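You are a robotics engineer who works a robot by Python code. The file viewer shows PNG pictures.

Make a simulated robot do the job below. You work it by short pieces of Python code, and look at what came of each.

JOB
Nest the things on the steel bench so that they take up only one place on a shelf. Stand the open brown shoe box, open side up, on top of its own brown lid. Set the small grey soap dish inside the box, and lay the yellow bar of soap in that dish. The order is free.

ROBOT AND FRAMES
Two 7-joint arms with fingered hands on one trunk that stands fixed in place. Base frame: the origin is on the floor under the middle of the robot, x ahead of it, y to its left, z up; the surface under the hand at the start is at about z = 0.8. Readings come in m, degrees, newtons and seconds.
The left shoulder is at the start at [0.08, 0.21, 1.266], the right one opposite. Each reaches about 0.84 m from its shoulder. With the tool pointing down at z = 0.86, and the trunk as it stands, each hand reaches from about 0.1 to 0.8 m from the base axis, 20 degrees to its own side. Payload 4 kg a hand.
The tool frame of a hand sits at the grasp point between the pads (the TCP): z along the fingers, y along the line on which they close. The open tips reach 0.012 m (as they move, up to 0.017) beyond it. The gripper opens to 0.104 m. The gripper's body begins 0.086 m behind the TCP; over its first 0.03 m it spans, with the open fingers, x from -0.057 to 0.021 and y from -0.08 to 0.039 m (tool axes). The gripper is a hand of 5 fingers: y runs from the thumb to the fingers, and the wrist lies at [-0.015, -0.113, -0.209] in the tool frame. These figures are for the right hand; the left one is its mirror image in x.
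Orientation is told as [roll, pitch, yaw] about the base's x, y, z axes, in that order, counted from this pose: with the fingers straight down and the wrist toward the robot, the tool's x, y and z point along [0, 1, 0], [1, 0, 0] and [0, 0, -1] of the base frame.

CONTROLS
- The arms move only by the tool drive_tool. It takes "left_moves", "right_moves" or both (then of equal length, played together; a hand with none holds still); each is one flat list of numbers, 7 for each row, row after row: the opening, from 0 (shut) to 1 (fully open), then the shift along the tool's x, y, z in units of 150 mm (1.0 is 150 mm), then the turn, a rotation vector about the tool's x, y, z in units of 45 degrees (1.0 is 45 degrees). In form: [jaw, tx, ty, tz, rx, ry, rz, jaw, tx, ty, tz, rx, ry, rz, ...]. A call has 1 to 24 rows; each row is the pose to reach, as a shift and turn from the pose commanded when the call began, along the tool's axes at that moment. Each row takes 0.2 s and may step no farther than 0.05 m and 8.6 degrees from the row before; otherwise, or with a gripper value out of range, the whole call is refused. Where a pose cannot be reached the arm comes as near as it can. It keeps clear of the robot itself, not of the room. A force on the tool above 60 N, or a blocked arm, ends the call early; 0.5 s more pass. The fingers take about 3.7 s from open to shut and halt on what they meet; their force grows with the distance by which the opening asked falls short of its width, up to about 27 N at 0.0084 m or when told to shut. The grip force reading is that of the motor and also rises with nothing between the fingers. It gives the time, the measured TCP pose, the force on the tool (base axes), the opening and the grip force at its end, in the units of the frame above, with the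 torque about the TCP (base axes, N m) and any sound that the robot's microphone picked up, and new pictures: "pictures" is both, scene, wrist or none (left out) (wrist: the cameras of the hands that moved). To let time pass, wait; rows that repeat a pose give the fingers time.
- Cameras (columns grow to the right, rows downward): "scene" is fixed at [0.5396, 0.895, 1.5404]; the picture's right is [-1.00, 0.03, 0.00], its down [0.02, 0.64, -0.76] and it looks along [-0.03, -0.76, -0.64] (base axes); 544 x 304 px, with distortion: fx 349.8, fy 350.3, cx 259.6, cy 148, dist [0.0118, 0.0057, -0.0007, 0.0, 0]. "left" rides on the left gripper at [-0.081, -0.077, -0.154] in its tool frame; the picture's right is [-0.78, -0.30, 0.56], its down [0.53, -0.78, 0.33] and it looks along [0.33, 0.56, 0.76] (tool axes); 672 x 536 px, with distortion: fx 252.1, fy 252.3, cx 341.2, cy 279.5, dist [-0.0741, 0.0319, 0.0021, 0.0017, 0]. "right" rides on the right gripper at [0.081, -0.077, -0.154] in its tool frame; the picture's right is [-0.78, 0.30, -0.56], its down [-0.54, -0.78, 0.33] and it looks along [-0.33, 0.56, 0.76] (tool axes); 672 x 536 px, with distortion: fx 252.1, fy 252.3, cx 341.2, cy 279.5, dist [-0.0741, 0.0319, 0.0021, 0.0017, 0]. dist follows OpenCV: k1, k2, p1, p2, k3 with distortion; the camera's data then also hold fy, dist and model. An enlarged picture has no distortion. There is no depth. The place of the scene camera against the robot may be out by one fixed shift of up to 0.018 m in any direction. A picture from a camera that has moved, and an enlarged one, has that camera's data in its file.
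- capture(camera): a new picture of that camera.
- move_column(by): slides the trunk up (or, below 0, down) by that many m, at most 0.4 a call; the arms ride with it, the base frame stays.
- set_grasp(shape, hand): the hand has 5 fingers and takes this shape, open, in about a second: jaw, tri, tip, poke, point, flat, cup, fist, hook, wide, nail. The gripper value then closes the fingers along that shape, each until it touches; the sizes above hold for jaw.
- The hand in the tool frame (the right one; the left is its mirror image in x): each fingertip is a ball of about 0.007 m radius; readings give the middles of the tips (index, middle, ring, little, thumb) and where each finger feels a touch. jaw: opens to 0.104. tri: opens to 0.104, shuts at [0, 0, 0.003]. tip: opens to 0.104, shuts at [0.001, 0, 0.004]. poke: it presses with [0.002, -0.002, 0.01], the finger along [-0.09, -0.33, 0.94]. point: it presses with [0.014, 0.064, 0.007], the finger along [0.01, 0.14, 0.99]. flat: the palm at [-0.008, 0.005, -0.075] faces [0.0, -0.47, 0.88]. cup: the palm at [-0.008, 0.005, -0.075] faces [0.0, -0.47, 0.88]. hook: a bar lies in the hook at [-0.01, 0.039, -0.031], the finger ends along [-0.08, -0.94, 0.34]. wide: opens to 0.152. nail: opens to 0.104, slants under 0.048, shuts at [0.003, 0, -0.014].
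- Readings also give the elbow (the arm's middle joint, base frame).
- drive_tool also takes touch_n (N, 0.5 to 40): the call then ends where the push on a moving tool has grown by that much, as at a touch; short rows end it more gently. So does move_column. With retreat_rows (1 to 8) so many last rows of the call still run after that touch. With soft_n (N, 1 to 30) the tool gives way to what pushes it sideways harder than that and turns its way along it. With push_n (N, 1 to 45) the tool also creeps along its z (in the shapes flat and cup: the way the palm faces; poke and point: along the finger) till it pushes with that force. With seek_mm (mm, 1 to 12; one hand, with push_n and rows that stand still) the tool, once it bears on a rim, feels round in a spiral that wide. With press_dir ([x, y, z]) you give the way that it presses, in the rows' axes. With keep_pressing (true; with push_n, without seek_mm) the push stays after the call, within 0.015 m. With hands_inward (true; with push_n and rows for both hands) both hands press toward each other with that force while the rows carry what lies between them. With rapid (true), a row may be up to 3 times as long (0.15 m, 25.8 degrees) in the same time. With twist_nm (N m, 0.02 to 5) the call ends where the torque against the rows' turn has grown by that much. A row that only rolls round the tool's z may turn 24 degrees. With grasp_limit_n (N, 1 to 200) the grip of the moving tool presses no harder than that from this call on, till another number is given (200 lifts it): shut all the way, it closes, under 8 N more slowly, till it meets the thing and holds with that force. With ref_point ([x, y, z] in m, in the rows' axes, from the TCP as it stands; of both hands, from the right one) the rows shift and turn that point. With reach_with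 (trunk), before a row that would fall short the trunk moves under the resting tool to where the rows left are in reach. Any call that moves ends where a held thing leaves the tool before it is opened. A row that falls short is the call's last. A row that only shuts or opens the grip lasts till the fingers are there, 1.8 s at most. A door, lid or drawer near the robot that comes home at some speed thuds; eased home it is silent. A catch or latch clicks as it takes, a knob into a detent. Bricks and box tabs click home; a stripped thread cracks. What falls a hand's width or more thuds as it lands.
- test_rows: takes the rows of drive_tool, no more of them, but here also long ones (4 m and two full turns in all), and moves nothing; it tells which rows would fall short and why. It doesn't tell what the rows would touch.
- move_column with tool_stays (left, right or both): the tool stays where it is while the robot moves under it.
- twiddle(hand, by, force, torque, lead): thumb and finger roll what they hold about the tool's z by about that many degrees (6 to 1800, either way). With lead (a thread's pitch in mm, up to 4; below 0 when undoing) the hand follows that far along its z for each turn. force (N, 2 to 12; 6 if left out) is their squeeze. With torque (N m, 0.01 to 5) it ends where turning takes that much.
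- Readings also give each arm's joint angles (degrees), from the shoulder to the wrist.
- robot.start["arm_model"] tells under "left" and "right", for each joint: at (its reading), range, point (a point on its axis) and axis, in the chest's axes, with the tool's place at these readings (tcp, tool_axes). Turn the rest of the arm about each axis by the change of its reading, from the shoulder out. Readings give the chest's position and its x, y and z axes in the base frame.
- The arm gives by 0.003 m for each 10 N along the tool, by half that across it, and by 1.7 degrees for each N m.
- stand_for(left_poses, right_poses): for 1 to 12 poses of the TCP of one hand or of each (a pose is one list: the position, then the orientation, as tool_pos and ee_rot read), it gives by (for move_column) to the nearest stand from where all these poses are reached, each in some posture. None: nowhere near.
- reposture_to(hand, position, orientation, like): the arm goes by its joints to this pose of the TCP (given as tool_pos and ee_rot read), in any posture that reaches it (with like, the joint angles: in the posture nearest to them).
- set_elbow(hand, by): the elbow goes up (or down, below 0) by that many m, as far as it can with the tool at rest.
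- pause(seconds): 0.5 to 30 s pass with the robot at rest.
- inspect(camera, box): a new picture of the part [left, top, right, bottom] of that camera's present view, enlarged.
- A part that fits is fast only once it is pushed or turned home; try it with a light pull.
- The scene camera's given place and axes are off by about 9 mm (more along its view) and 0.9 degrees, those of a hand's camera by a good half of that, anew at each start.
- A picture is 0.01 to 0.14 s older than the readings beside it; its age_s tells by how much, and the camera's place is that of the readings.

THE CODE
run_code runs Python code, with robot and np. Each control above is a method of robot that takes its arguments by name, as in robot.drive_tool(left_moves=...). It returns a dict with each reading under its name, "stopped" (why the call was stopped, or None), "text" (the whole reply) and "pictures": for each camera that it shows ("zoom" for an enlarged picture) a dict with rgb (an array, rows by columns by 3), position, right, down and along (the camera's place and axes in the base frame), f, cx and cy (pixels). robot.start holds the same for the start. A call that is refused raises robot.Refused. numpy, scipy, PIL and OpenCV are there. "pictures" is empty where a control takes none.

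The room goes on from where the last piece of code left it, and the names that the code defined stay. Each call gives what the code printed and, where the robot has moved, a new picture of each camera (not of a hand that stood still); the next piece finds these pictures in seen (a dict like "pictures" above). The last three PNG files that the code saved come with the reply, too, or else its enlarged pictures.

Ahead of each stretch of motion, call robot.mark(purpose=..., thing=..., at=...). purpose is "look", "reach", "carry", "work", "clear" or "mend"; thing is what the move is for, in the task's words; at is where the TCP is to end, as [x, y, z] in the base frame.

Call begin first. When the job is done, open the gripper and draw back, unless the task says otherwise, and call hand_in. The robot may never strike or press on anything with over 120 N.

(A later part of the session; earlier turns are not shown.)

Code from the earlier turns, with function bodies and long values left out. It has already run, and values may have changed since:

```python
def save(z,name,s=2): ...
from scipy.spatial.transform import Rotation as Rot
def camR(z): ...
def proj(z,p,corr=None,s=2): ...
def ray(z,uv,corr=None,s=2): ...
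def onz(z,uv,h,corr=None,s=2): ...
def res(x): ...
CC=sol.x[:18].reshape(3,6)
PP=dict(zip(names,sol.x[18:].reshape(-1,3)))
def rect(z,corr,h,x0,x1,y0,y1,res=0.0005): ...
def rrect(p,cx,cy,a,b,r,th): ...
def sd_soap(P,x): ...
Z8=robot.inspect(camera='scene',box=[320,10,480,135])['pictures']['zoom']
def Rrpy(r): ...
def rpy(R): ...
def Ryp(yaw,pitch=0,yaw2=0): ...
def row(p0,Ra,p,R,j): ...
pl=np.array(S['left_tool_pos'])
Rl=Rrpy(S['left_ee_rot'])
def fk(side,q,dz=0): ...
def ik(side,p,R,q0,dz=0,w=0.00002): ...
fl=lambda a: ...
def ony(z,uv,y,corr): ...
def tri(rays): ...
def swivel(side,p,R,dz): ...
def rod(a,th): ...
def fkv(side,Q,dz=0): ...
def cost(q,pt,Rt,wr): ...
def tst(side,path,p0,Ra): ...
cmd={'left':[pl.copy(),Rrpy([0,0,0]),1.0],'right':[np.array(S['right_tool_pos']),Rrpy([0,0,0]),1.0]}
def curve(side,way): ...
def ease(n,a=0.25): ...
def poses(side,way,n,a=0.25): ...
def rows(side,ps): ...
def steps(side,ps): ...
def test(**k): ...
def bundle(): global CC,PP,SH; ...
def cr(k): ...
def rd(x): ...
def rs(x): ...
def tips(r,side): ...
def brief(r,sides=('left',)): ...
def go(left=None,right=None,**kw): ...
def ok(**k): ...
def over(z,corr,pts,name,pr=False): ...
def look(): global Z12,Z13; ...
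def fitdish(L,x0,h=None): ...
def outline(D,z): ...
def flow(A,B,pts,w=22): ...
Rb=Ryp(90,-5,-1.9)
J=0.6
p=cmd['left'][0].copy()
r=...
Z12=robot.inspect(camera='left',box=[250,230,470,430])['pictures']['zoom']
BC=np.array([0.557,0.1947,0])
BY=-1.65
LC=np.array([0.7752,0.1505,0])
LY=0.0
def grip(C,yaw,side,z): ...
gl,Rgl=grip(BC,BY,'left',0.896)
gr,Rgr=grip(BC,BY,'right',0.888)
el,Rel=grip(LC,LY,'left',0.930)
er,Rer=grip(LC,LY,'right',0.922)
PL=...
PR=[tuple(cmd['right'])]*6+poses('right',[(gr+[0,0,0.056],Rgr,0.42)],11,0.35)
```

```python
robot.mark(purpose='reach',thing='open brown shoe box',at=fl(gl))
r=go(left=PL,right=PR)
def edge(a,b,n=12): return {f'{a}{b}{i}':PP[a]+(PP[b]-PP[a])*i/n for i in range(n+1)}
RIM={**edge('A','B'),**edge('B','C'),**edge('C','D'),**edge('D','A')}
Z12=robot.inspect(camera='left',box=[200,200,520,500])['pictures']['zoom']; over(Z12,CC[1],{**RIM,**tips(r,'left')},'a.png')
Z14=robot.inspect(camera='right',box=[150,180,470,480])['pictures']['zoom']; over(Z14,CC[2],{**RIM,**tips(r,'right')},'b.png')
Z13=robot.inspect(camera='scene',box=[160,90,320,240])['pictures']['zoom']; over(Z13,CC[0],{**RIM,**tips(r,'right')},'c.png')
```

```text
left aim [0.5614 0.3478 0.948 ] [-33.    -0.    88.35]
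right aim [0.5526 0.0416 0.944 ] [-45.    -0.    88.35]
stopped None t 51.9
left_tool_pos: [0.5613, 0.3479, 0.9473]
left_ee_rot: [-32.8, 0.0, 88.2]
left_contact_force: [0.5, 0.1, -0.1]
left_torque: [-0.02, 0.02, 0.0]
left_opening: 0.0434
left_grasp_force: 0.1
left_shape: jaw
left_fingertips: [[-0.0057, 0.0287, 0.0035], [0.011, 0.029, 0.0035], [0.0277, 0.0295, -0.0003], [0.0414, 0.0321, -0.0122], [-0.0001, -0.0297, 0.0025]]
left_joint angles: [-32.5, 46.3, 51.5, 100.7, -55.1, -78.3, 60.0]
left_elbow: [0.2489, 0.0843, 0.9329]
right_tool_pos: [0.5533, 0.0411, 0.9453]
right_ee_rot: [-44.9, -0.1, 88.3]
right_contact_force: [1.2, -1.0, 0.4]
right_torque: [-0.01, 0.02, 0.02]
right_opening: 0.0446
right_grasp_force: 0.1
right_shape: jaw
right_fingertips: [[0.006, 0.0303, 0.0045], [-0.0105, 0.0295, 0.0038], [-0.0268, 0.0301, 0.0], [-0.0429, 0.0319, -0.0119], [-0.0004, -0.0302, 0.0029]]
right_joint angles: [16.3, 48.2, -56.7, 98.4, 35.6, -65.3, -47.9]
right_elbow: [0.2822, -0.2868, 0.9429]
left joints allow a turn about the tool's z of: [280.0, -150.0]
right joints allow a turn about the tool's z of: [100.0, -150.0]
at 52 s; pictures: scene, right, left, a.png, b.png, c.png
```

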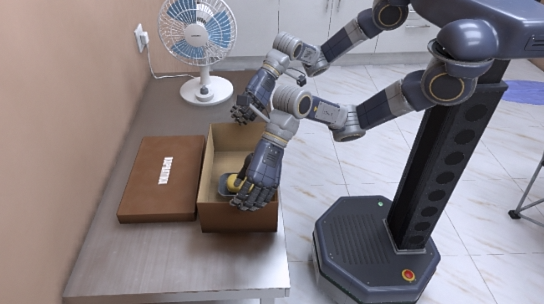

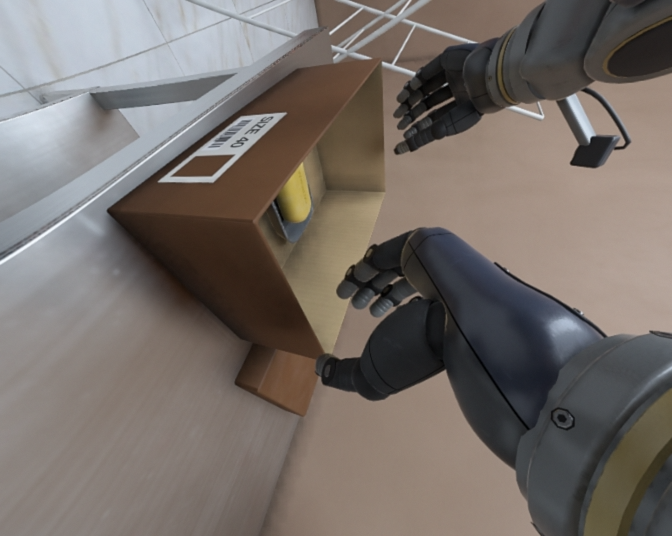

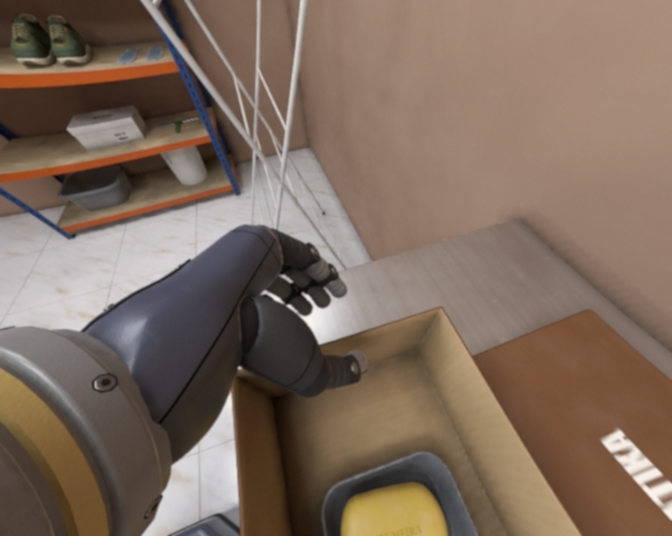

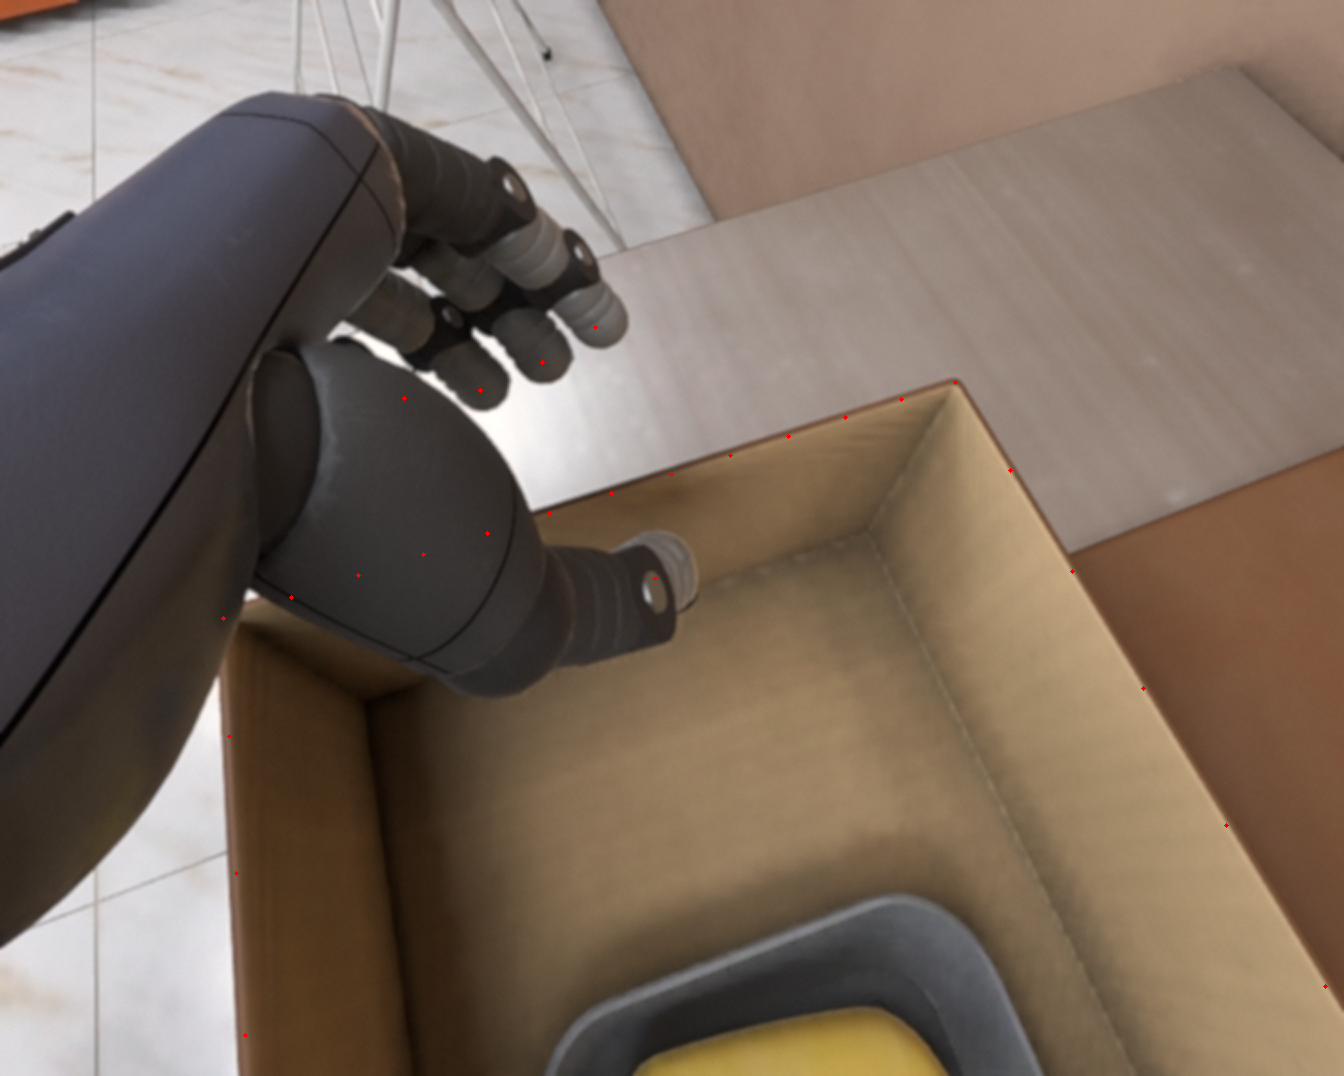

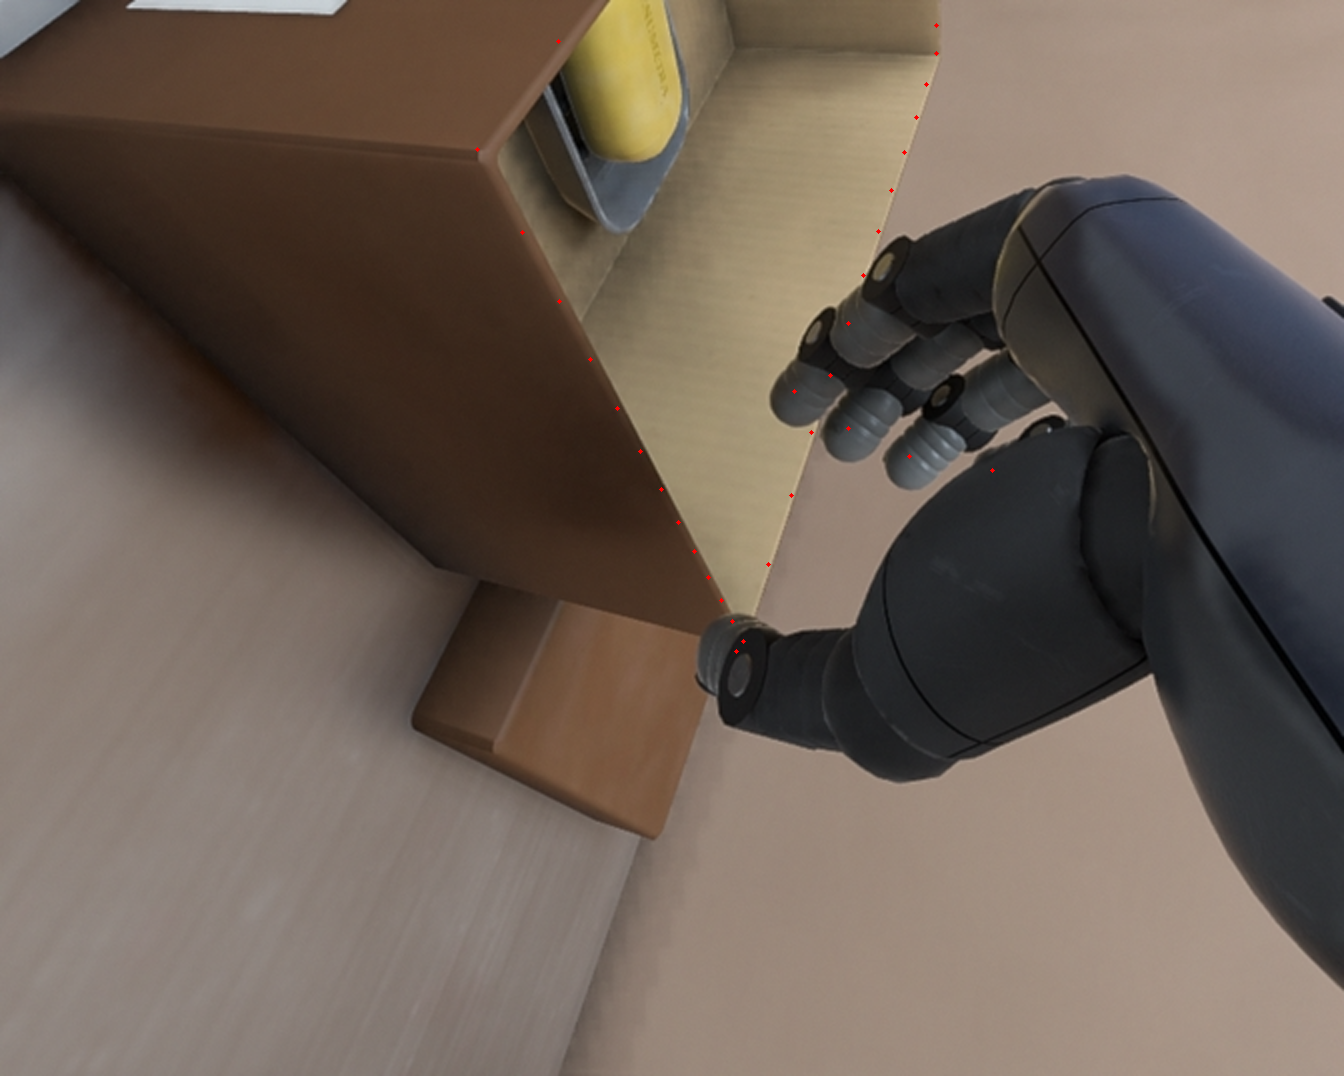

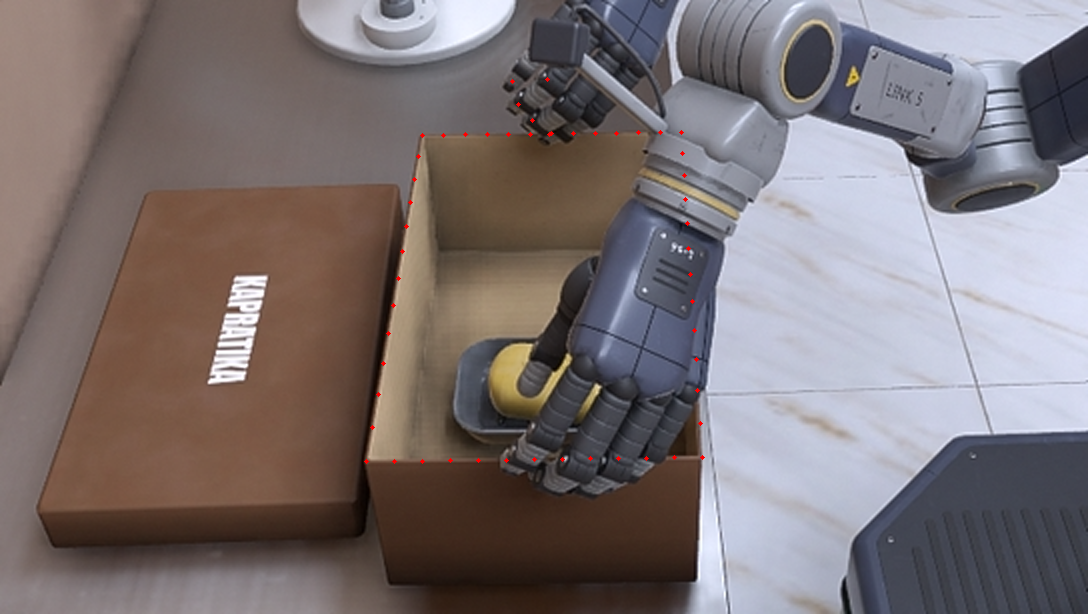

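```python
gl=gl+[0,0.001,-0.002]; gr=gr+[0,0.0003,-0.001]
PL=poses('left',[(gl,Rgl,0.24)],7,0.4); PR=poses('right',[(gr,Rgr,0.24)],7,0.4)
r=go(left=PL,right=PR)
if not r['stopped'] and max(np.linalg.norm(r[s_+'_contact_force']) for s_ in('left','right'))<3:
    r=go(left=[(gl,Rgl,0)],right=[(gr,Rgr,0)],grasp_limit_n=24)
def look2():
    global Z12,Z13,Z14
    Z12=robot.inspect(camera='left',box=[200,200,520,500])['pictures']['zoom']; over(Z12,CC[1],RIM,'a.png')
    Z14=robot.inspect(camera='right',box=[150,180,470,480])['pictures']['zoom']; over(Z14,CC[2],RIM,'b.png')
    Z13=robot.inspect(camera='scene',box=[100,90,320,240])['pictures']['zoom']; over(Z13,CC[0],RIM,'c.png')
look2()
```

```text
left aim [0.5614 0.3488 0.894 ] [-33.     0.    88.35]
right aim [0.5526 0.0419 0.887 ] [-45.    -0.    88.35]
stopped None t 53.8
left_tool_pos: [0.5613, 0.348, 0.8929]
left_ee_rot: [-32.8, 0.1, 88.2]
left_contact_force: [-0.3, 0.3, 0.4]
left_torque: [0.02, 0.01, 0.02]
left_opening: 0.024
left_grasp_force: 0.0
left_shape: jaw
left_fingertips: [[-0.006, 0.0192, 0.0039], [0.0104, 0.0204, 0.0045], [0.0272, 0.02, 0.0001], [0.0423, 0.0214, -0.012], [-0.0005, -0.02, 0.0028]]
left_joint angles: [-35.0, 38.2, 55.1, 98.4, -51.0, -72.5, 66.5]
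left_elbow: [0.2138, 0.0951, 0.9076]
right_tool_pos: [0.552, 0.0427, 0.8859]
right_ee_rot: [-44.9, -0.1, 88.3]
right_contact_force: [0.6, 0.4, -0.4]
right_torque: [0.04, -0.01, -0.01]
right_opening: 0.0245
right_grasp_force: 0.1
right_shape: jaw
right_fingertips: [[0.0061, 0.0187, 0.0035], [-0.0114, 0.0204, 0.0045], [-0.0267, 0.0206, 0.0002], [-0.0431, 0.0224, -0.0123], [-0.0003, -0.0206, 0.0027]]
right_joint angles: [19.4, 40.7, -61.8, 95.6, 31.5, -57.0, -51.2]
right_elbow: [0.2538, -0.2888, 0.9158]
left joints allow a turn about the tool's z of: [280.0, -150.0]
right joints allow a turn about the tool's z of: [110.0, -150.0]
left aim [0.5614 0.3488 0.894 ] [-33.     0.    88.35]
right aim [0.5526 0.0419 0.887 ] [-45.     0.    88.35]
stopped None t 55.6
left_tool_pos: [0.5612, 0.3492, 0.8919]
left_ee_rot: [-32.8, 0.0, 87.9]
left_contact_force: [0.8, 2.6, -0.4]
left_mean force: [-0.04, 1.43, 0.17]
left_torque: [0.12, 0.04, -0.25]
left_opening: 0.0001
left_grasp_force: 24.0
left_shape: jaw
left_fingertips: [[-0.0057, 0.0041, 0.0043], [0.0116, 0.0052, 0.003], [0.0275, 0.005, -0.0004], [0.0433, 0.0042, -0.0111], [0.0001, -0.0071, 0.0031]]
left_touch: [[-0.0061, -0.0007, 0.0039], [0.0121, -0.0001, 0.0028], [0.0272, -0.0002, -0.0001], [0.0431, 0.0, -0.0105], [0.0, -0.0035, 0.0026]]
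left_joint angles: [-34.8, 38.2, 55.0, 98.5, -50.8, -72.5, 66.0]
left_elbow: [0.2167, 0.0958, 0.9107]
right_tool_pos: [0.5539, 0.0416, 0.8873]
right_ee_rot: [-44.9, -0.1, 88.2]
right_contact_force: [1.4, -2.6, 0.5]
right_mean force: [0.11, -0.99, 0.21]
right_torque: [-0.04, -0.05, 0.03]
right_opening: 0.0
right_grasp_force: 23.9
right_shape: jaw
right_fingertips: [[0.008, 0.0055, 0.0029], [-0.0095, 0.0063, 0.0021], [-0.0268, 0.0045, 0.0004], [-0.0425, 0.0049, -0.0125], [0.0004, -0.0076, 0.0026]]
right_touch: [[0.0081, 0.0003, 0.0027], [-0.0098, 0.0013, 0.0023], [-0.0281, 0.0014, 0.0007], -, [0.0004, -0.0025, 0.0025]]
right_joint angles: [19.5, 40.8, -61.7, 95.6, 31.5, -57.1, -51.4]
right_elbow: [0.2528, -0.29, 0.9184]
left joints allow a turn about the tool's z of: [280.0, -150.0]
right joints allow a turn about the tool's z of: [110.0, -150.0]
at 56 s; pictures: scene, right, left, a.png, b.png, c.png
```

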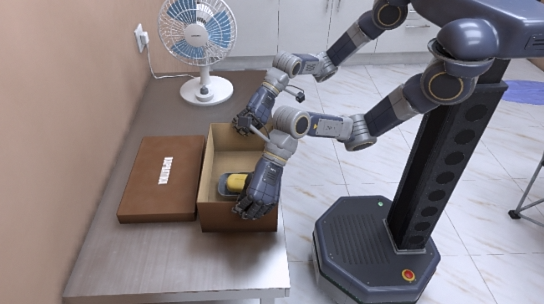

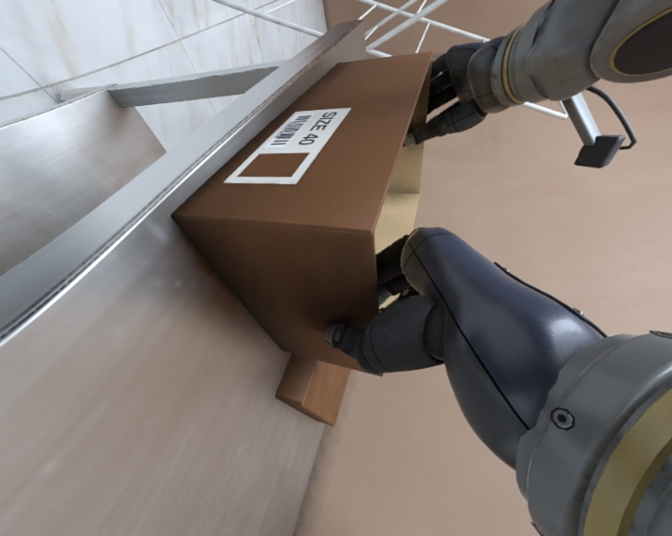

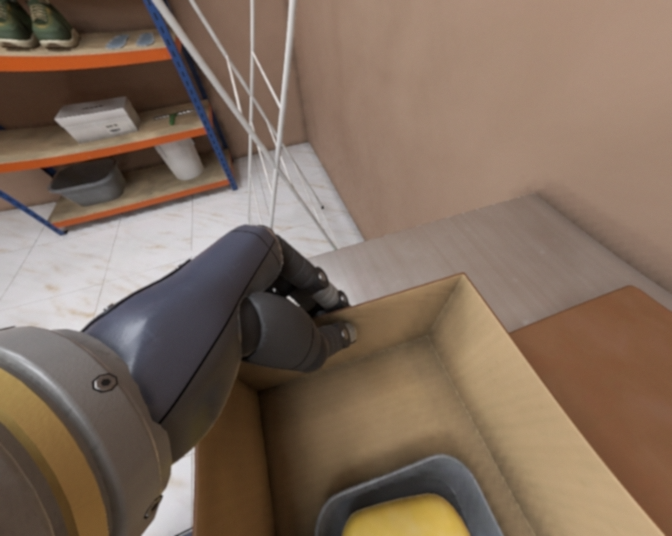

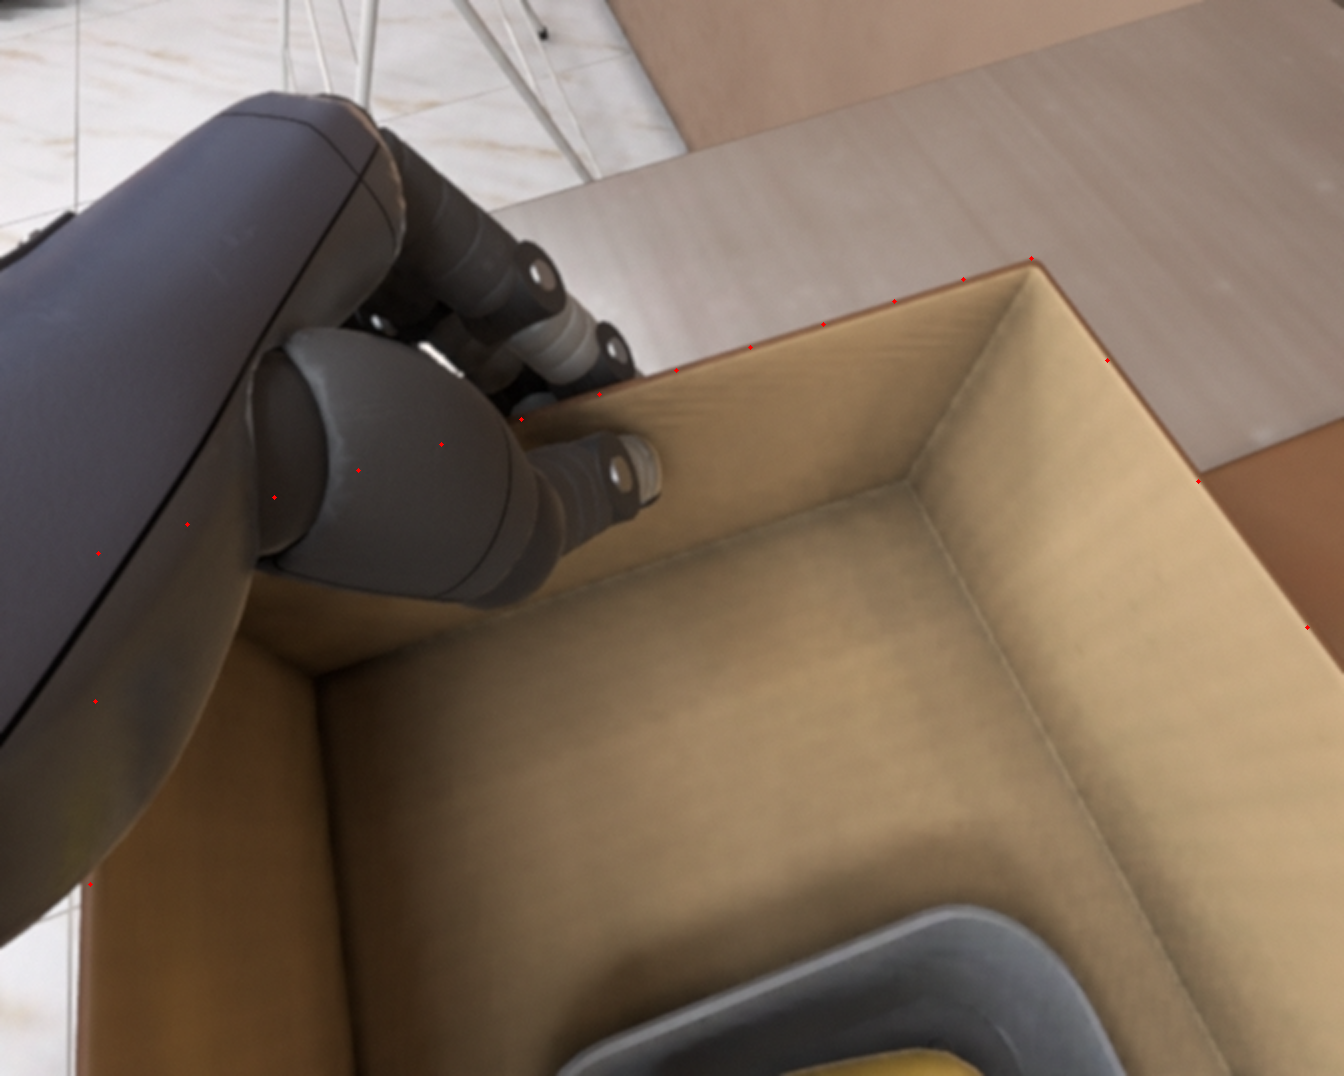

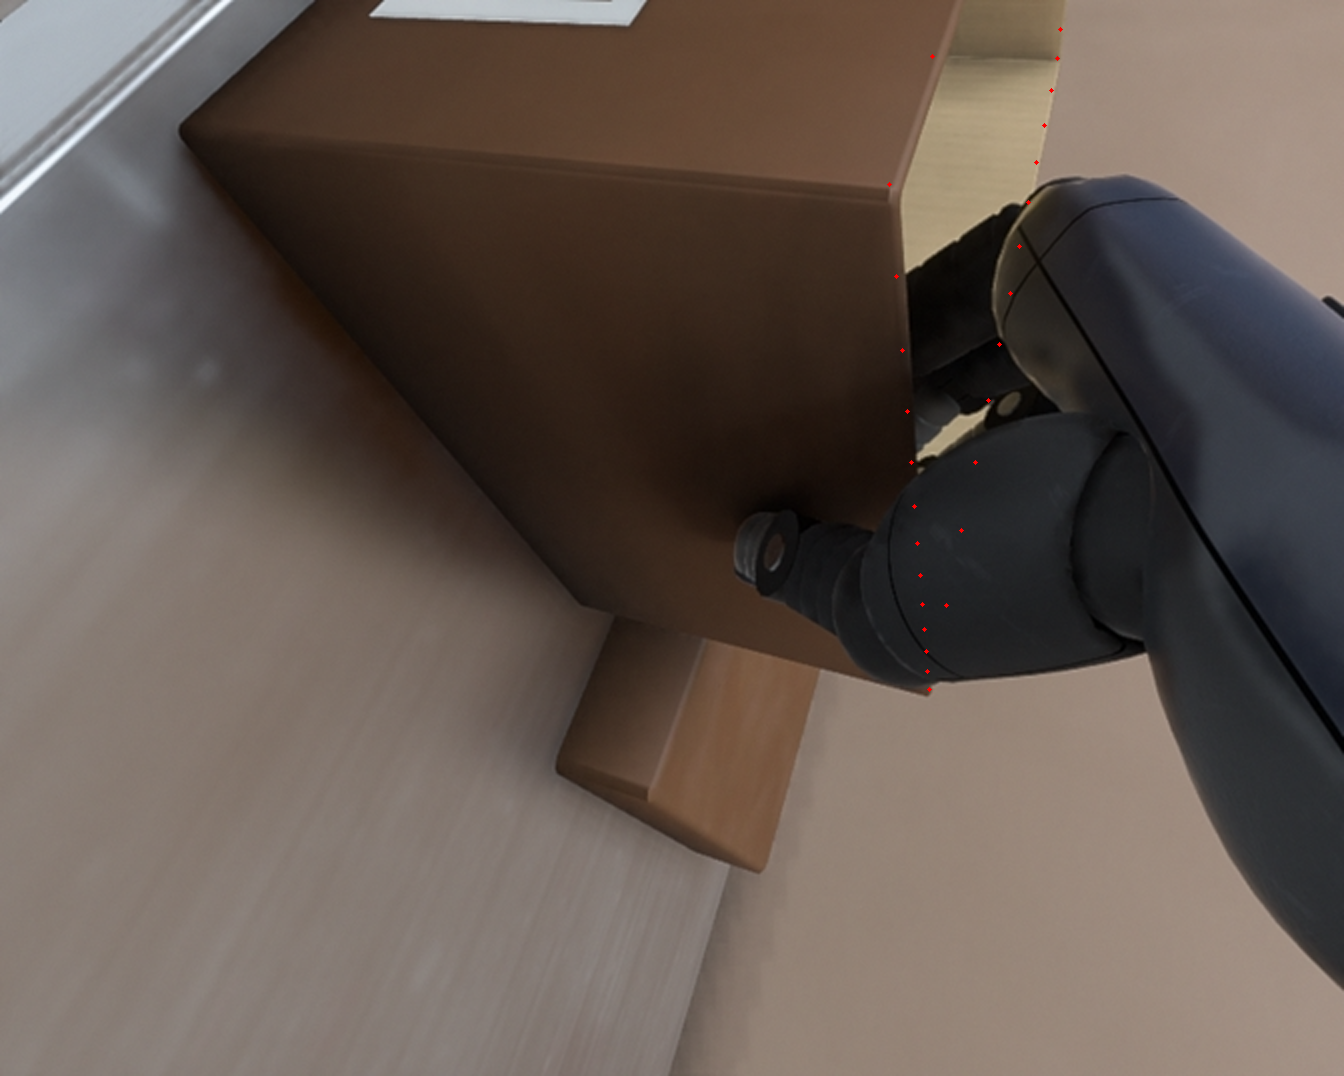

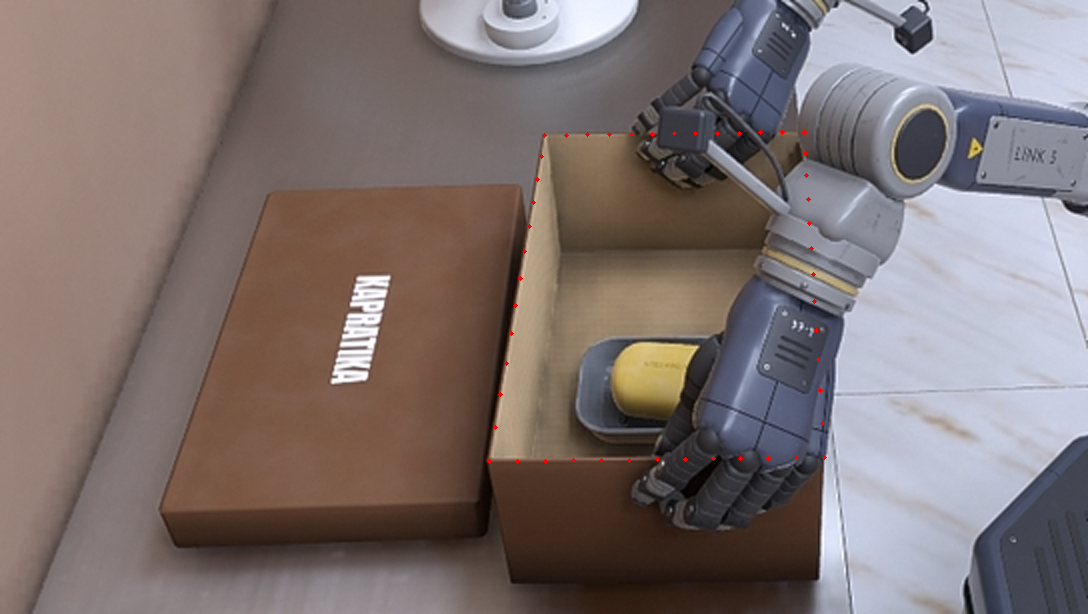

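```python
G={'left':(gl.copy(),Rgl),'right':(gr.copy(),Rgr)}
def boxposes(states):
    out={'left':[],'right':[]}
    for x,y,z,a in states:
        Rz=Rot.from_euler('z',a-BY,degrees=True).as_matrix()
        for s_ in out: out[s_].append((np.array([x,y,z])+Rz@(G[s_][0]-BC),Rz@G[s_][1],0.0))
    return out
robot.mark(purpose='carry',thing='open brown shoe box',at=fl(boxposes([[LC[0],LC[1],0.034,0]])['left'][0][0]))
B=boxposes([[BC[0],BC[1],0.052*s,BY] for s in ease(10,0.5)])
Zl0,Zr0=Z12,Z14
if ok(**B):
    r=go(**B)
    RIM0=dict(RIM)
    def rim(x,y,z,a):
        Rz=Rot.from_euler('z',a-BY,degrees=True).as_matrix(); d={k:np.array([x,y,z])+Rz@(p-BC) for k,p in RIM0.items()}
        for k in('A0','B0','D0'): d[k]=np.array([x,y,z])+Rz@(PP[k]-BC)
        return d
    RIM=rim(BC[0],BC[1],0.052,BY); look2()
```

```text
{'left': (np.float64(0.009), np.float64(0.0)), 'right': (np.float64(0.009), np.float64(0.0))} every row is in reach
left aim [0.5614 0.3488 0.946 ] [-33.     0.    88.35]
right aim [0.5526 0.0419 0.939 ] [-45.     0.    88.35]
stopped None t 58.0
left_tool_pos: [0.5611, 0.3505, 0.9442]
left_ee_rot: [-32.9, -0.1, 87.9]
left_contact_force: [-1.6, 2.8, -1.4]
left_torque: [0.14, 0.02, -0.2]
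left_opening: 0.0001
left_grasp_force: 24.5
left_shape: jaw
left_fingertips: [[-0.0058, 0.0042, 0.0051], [0.0116, 0.0052, 0.003], [0.0275, 0.005, -0.0004], [0.043, 0.004, -0.0128], [0.0001, -0.0071, 0.0031]]
left_touch: [[-0.0061, -0.0007, 0.0048], [0.0116, 0.0, 0.0024], [0.0269, -0.0006, 0.0005], [0.0437, 0.0005, -0.012], [0.0001, -0.0034, 0.0032]]
left_joint angles: [-32.1, 45.2, 51.1, 100.9, -54.1, -78.1, 60.1]
left_elbow: [0.2445, 0.0893, 0.9316]
right_tool_pos: [0.5537, 0.0411, 0.9404]
right_ee_rot: [-44.9, 0.1, 88.4]
right_contact_force: [0.1, -3.2, -0.9]
right_torque: [-0.11, 0.01, 0.07]
right_opening: 0.0
right_grasp_force: 24.1
right_shape: jaw
right_fingertips: [[0.008, 0.0055, 0.0029], [-0.0095, 0.0063, 0.0021], [-0.0268, 0.0055, -0.0005], [-0.0425, 0.0049, -0.0125], [0.0011, -0.0074, 0.0025]]
right_touch: [[0.0067, 0.0012, 0.0028], [-0.0101, 0.0015, 0.0031], [-0.0275, 0.0008, 0.0005], -, [0.0005, -0.0025, 0.0027]]
right_joint angles: [16.9, 47.5, -57.8, 98.3, 35.2, -64.3, -48.0]
right_elbow: [0.2816, -0.2866, 0.9425]
left joints allow a turn about the tool's z of: [280.0, -150.0]
right joints allow a turn about the tool's z of: [100.0, -150.0]
at 58 s; pictures: scene, right, left, a.png, b.png, c.png
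```

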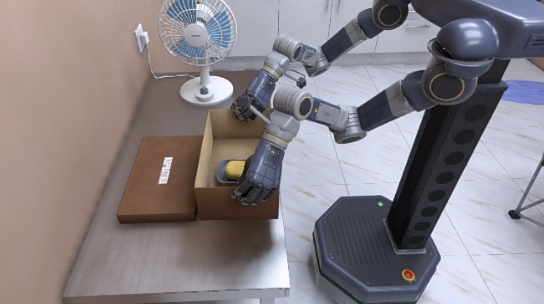

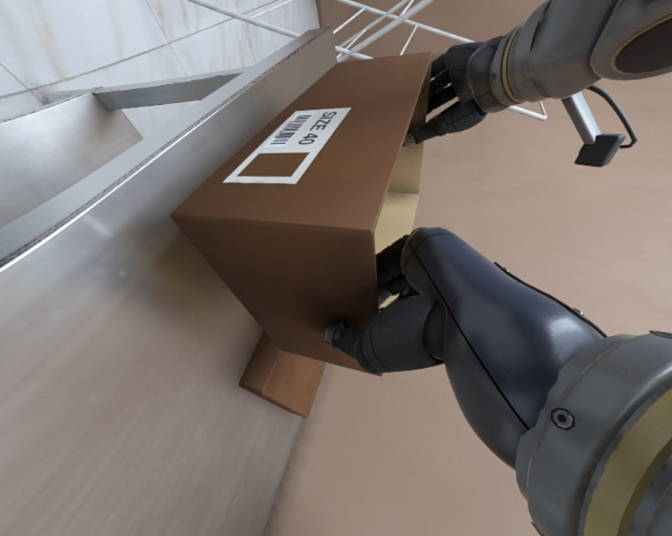

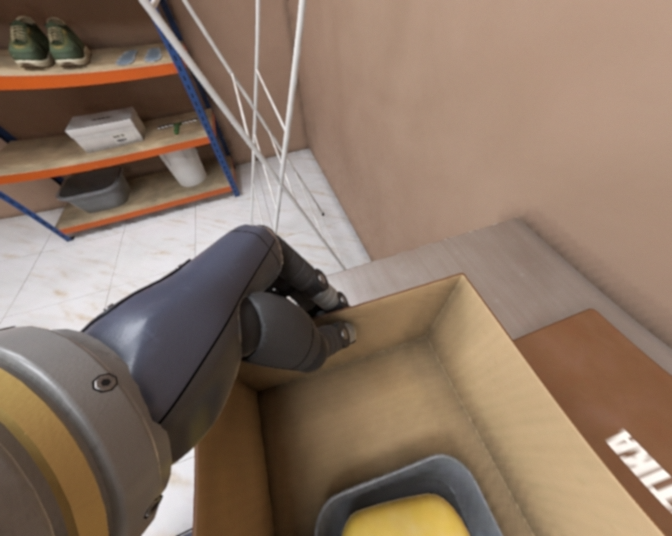

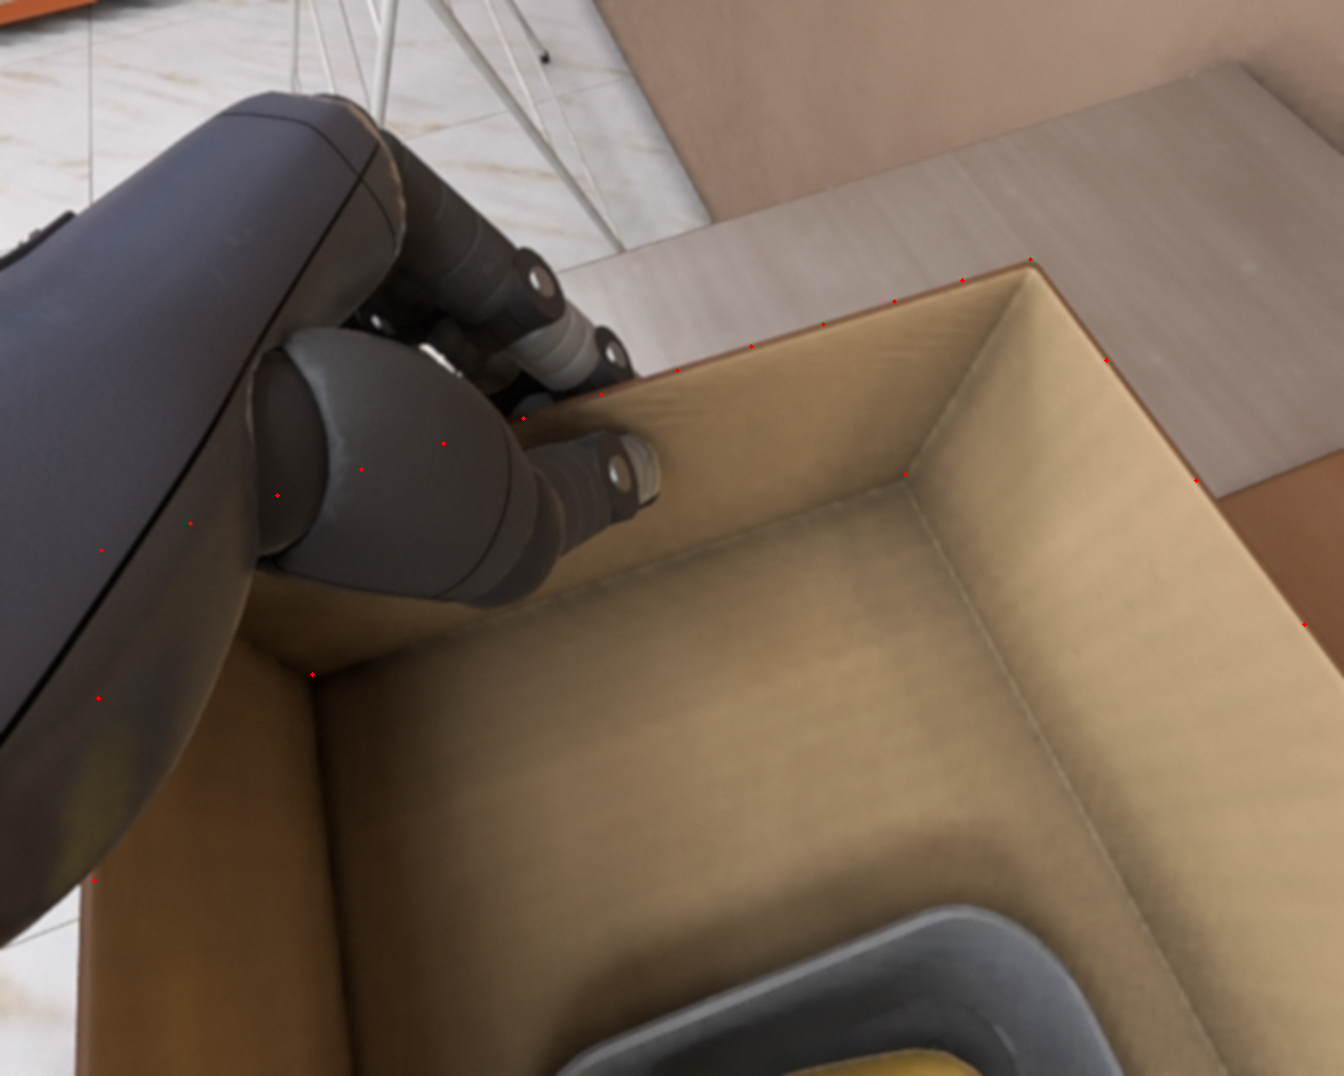

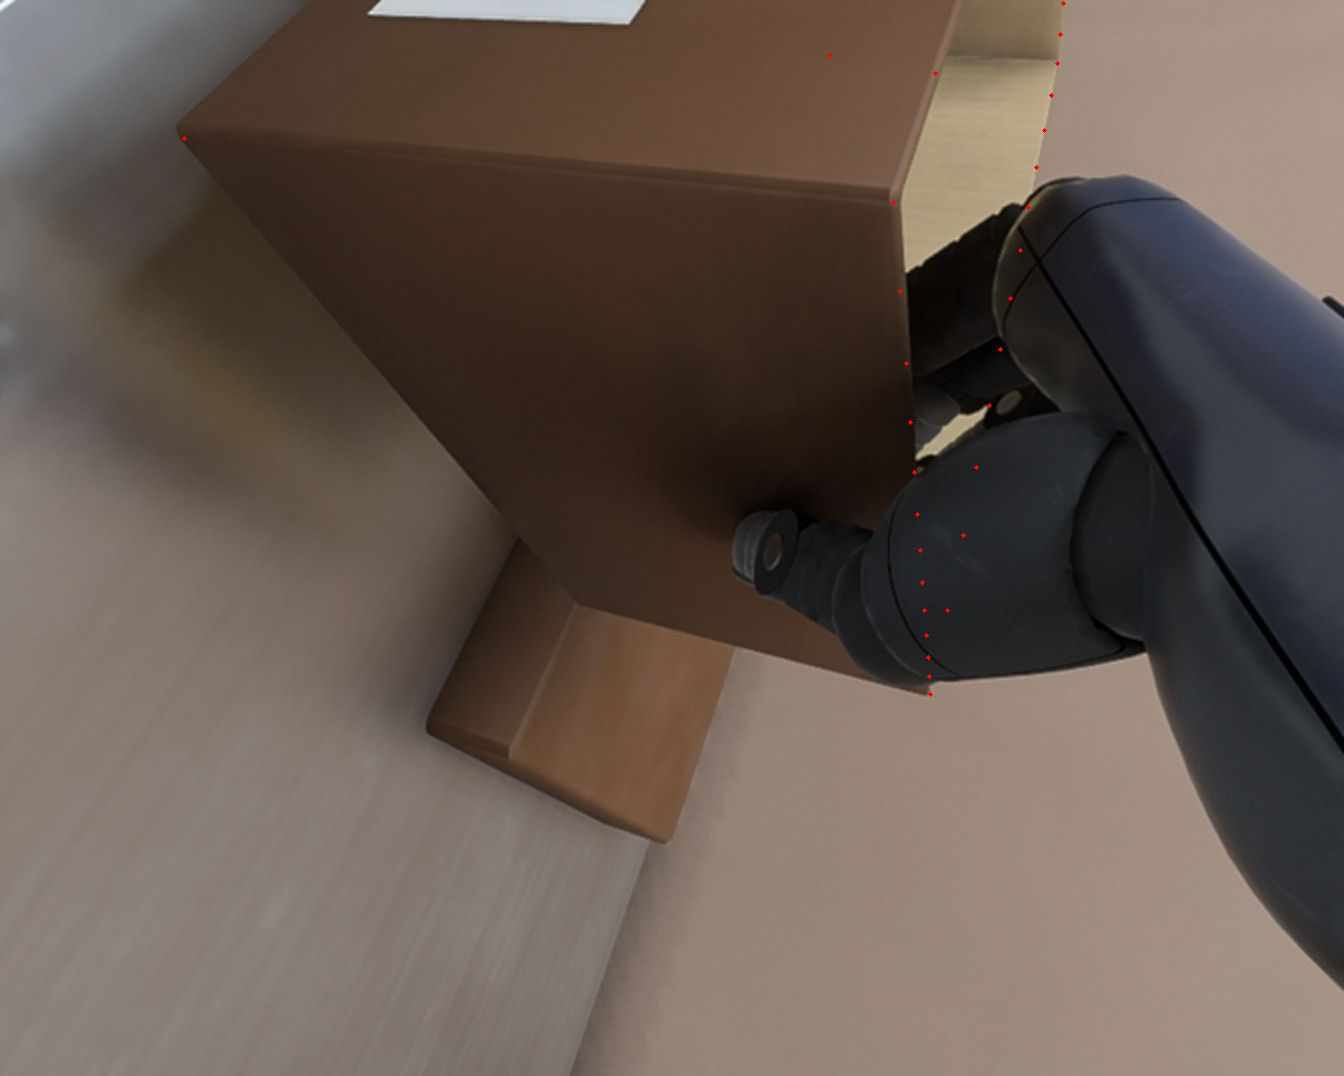

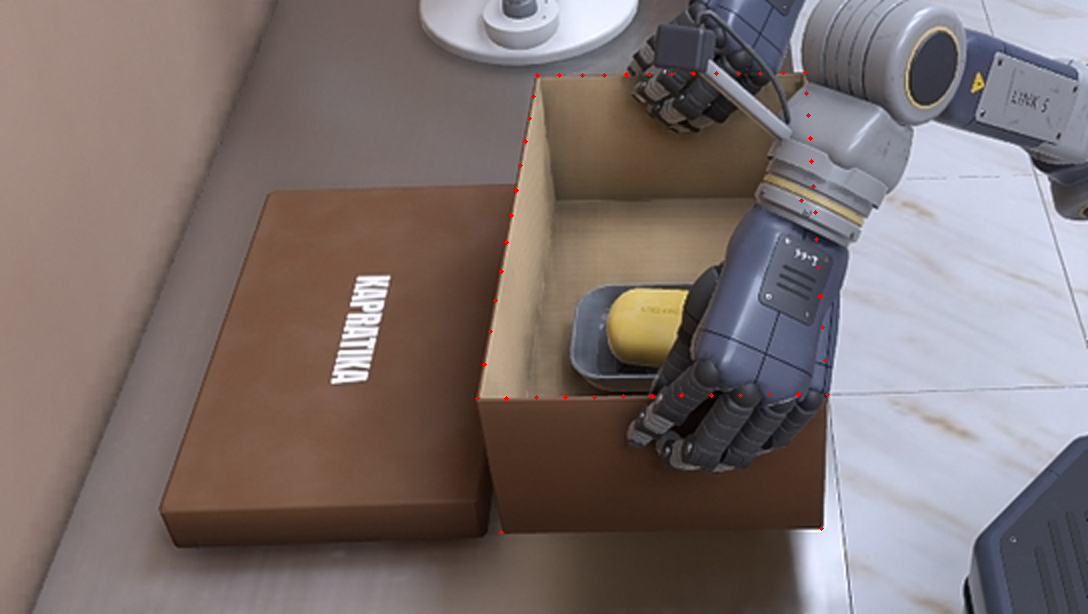

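```python
st=[[BC[0]+(LC[0]-BC[0])*s,BC[1]+(LC[1]-BC[1])*s,0.052-0.010*s**4,BY*(1-s)] for s in ease(18,0.4)]
B=boxposes(st)
if ok(**B):
    r=go(**B); RIM=rim(*st[-1]); look2()
    Z13=robot.inspect(camera='scene',box=[90,80,250,235])['pictures']['zoom']; over(Z13,CC[0],{},'c.png')
    Z15=robot.inspect(camera='scene',box=[105,175,210,230])['pictures']['zoom']; over(Z15,CC[0],RIM,'a.png')
    Z14=robot.inspect(camera='right',box=[100,170,340,400])['pictures']['zoom']; over(Z14,CC[2],RIM,'b.png')
```

```text
{'left': (np.float64(0.02), np.float64(0.2)), 'right': (np.float64(0.021), np.float64(0.2))} every row is in reach
left aim [0.7752 0.3047 0.936 ] [-33.   0.  90.]
right aim [ 0.7752 -0.0024  0.929 ] [-45.  -0.  90.]
stopped None t 62.1
left_tool_pos: [0.7761, 0.3066, 0.9346]
left_ee_rot: [-32.7, -0.1, 89.5]
left_contact_force: [-0.9, 2.6, -2.2]
left_torque: [0.12, -0.02, -0.19]
left_opening: 0.0001
left_grasp_force: 24.0
left_shape: jaw
left_fingertips: [[-0.0058, 0.0042, 0.0051], [0.0095, 0.0056, 0.0038], [0.0276, 0.005, 0.0004], [0.043, 0.004, -0.0128], [0.0001, -0.0071, 0.0031]]
left_touch: [[-0.0057, -0.0006, 0.0058], [0.0105, -0.0005, 0.0046], [0.0283, -0.0001, -0.0005], [0.0435, -0.0003, -0.0122], [0.0005, -0.0025, 0.0028]]
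left_joint angles: [-11.3, 72.9, 38.3, 31.3, -72.9, -65.3, 98.8]
left_elbow: [0.3563, 0.1437, 1.0475]
right_tool_pos: [0.7779, -0.0019, 0.9273]
right_ee_rot: [-44.6, 0.1, 89.8]
right_contact_force: [0.3, -2.7, -2.3]
right_torque: [-0.14, 0.04, 0.07]
right_opening: 0.0
right_grasp_force: 24.1
right_shape: jaw
right_fingertips: [[0.0062, 0.0051, 0.0036], [-0.0095, 0.0063, 0.0021], [-0.0281, 0.0058, 0.0012], [-0.0425, 0.0049, -0.0125], [-0.0001, -0.0073, 0.0026]]
right_touch: [[0.0059, 0.0013, 0.0024], [-0.0103, 0.001, 0.0031], [-0.0269, 0.0011, -0.0009], -, [0.0, -0.0019, 0.0023]]
right_joint angles: [0.7, 71.9, -41.7, 31.2, 70.0, -47.9, -96.8]
right_elbow: [0.3612, -0.2269, 1.0445]
left joints allow a turn about the tool's z of: [160.0, -10.0]
right joints allow a turn about the tool's z of: [150.0, -20.0]
at 62 s; pictures: scene, right, left, c.png, a.png, b.png
```

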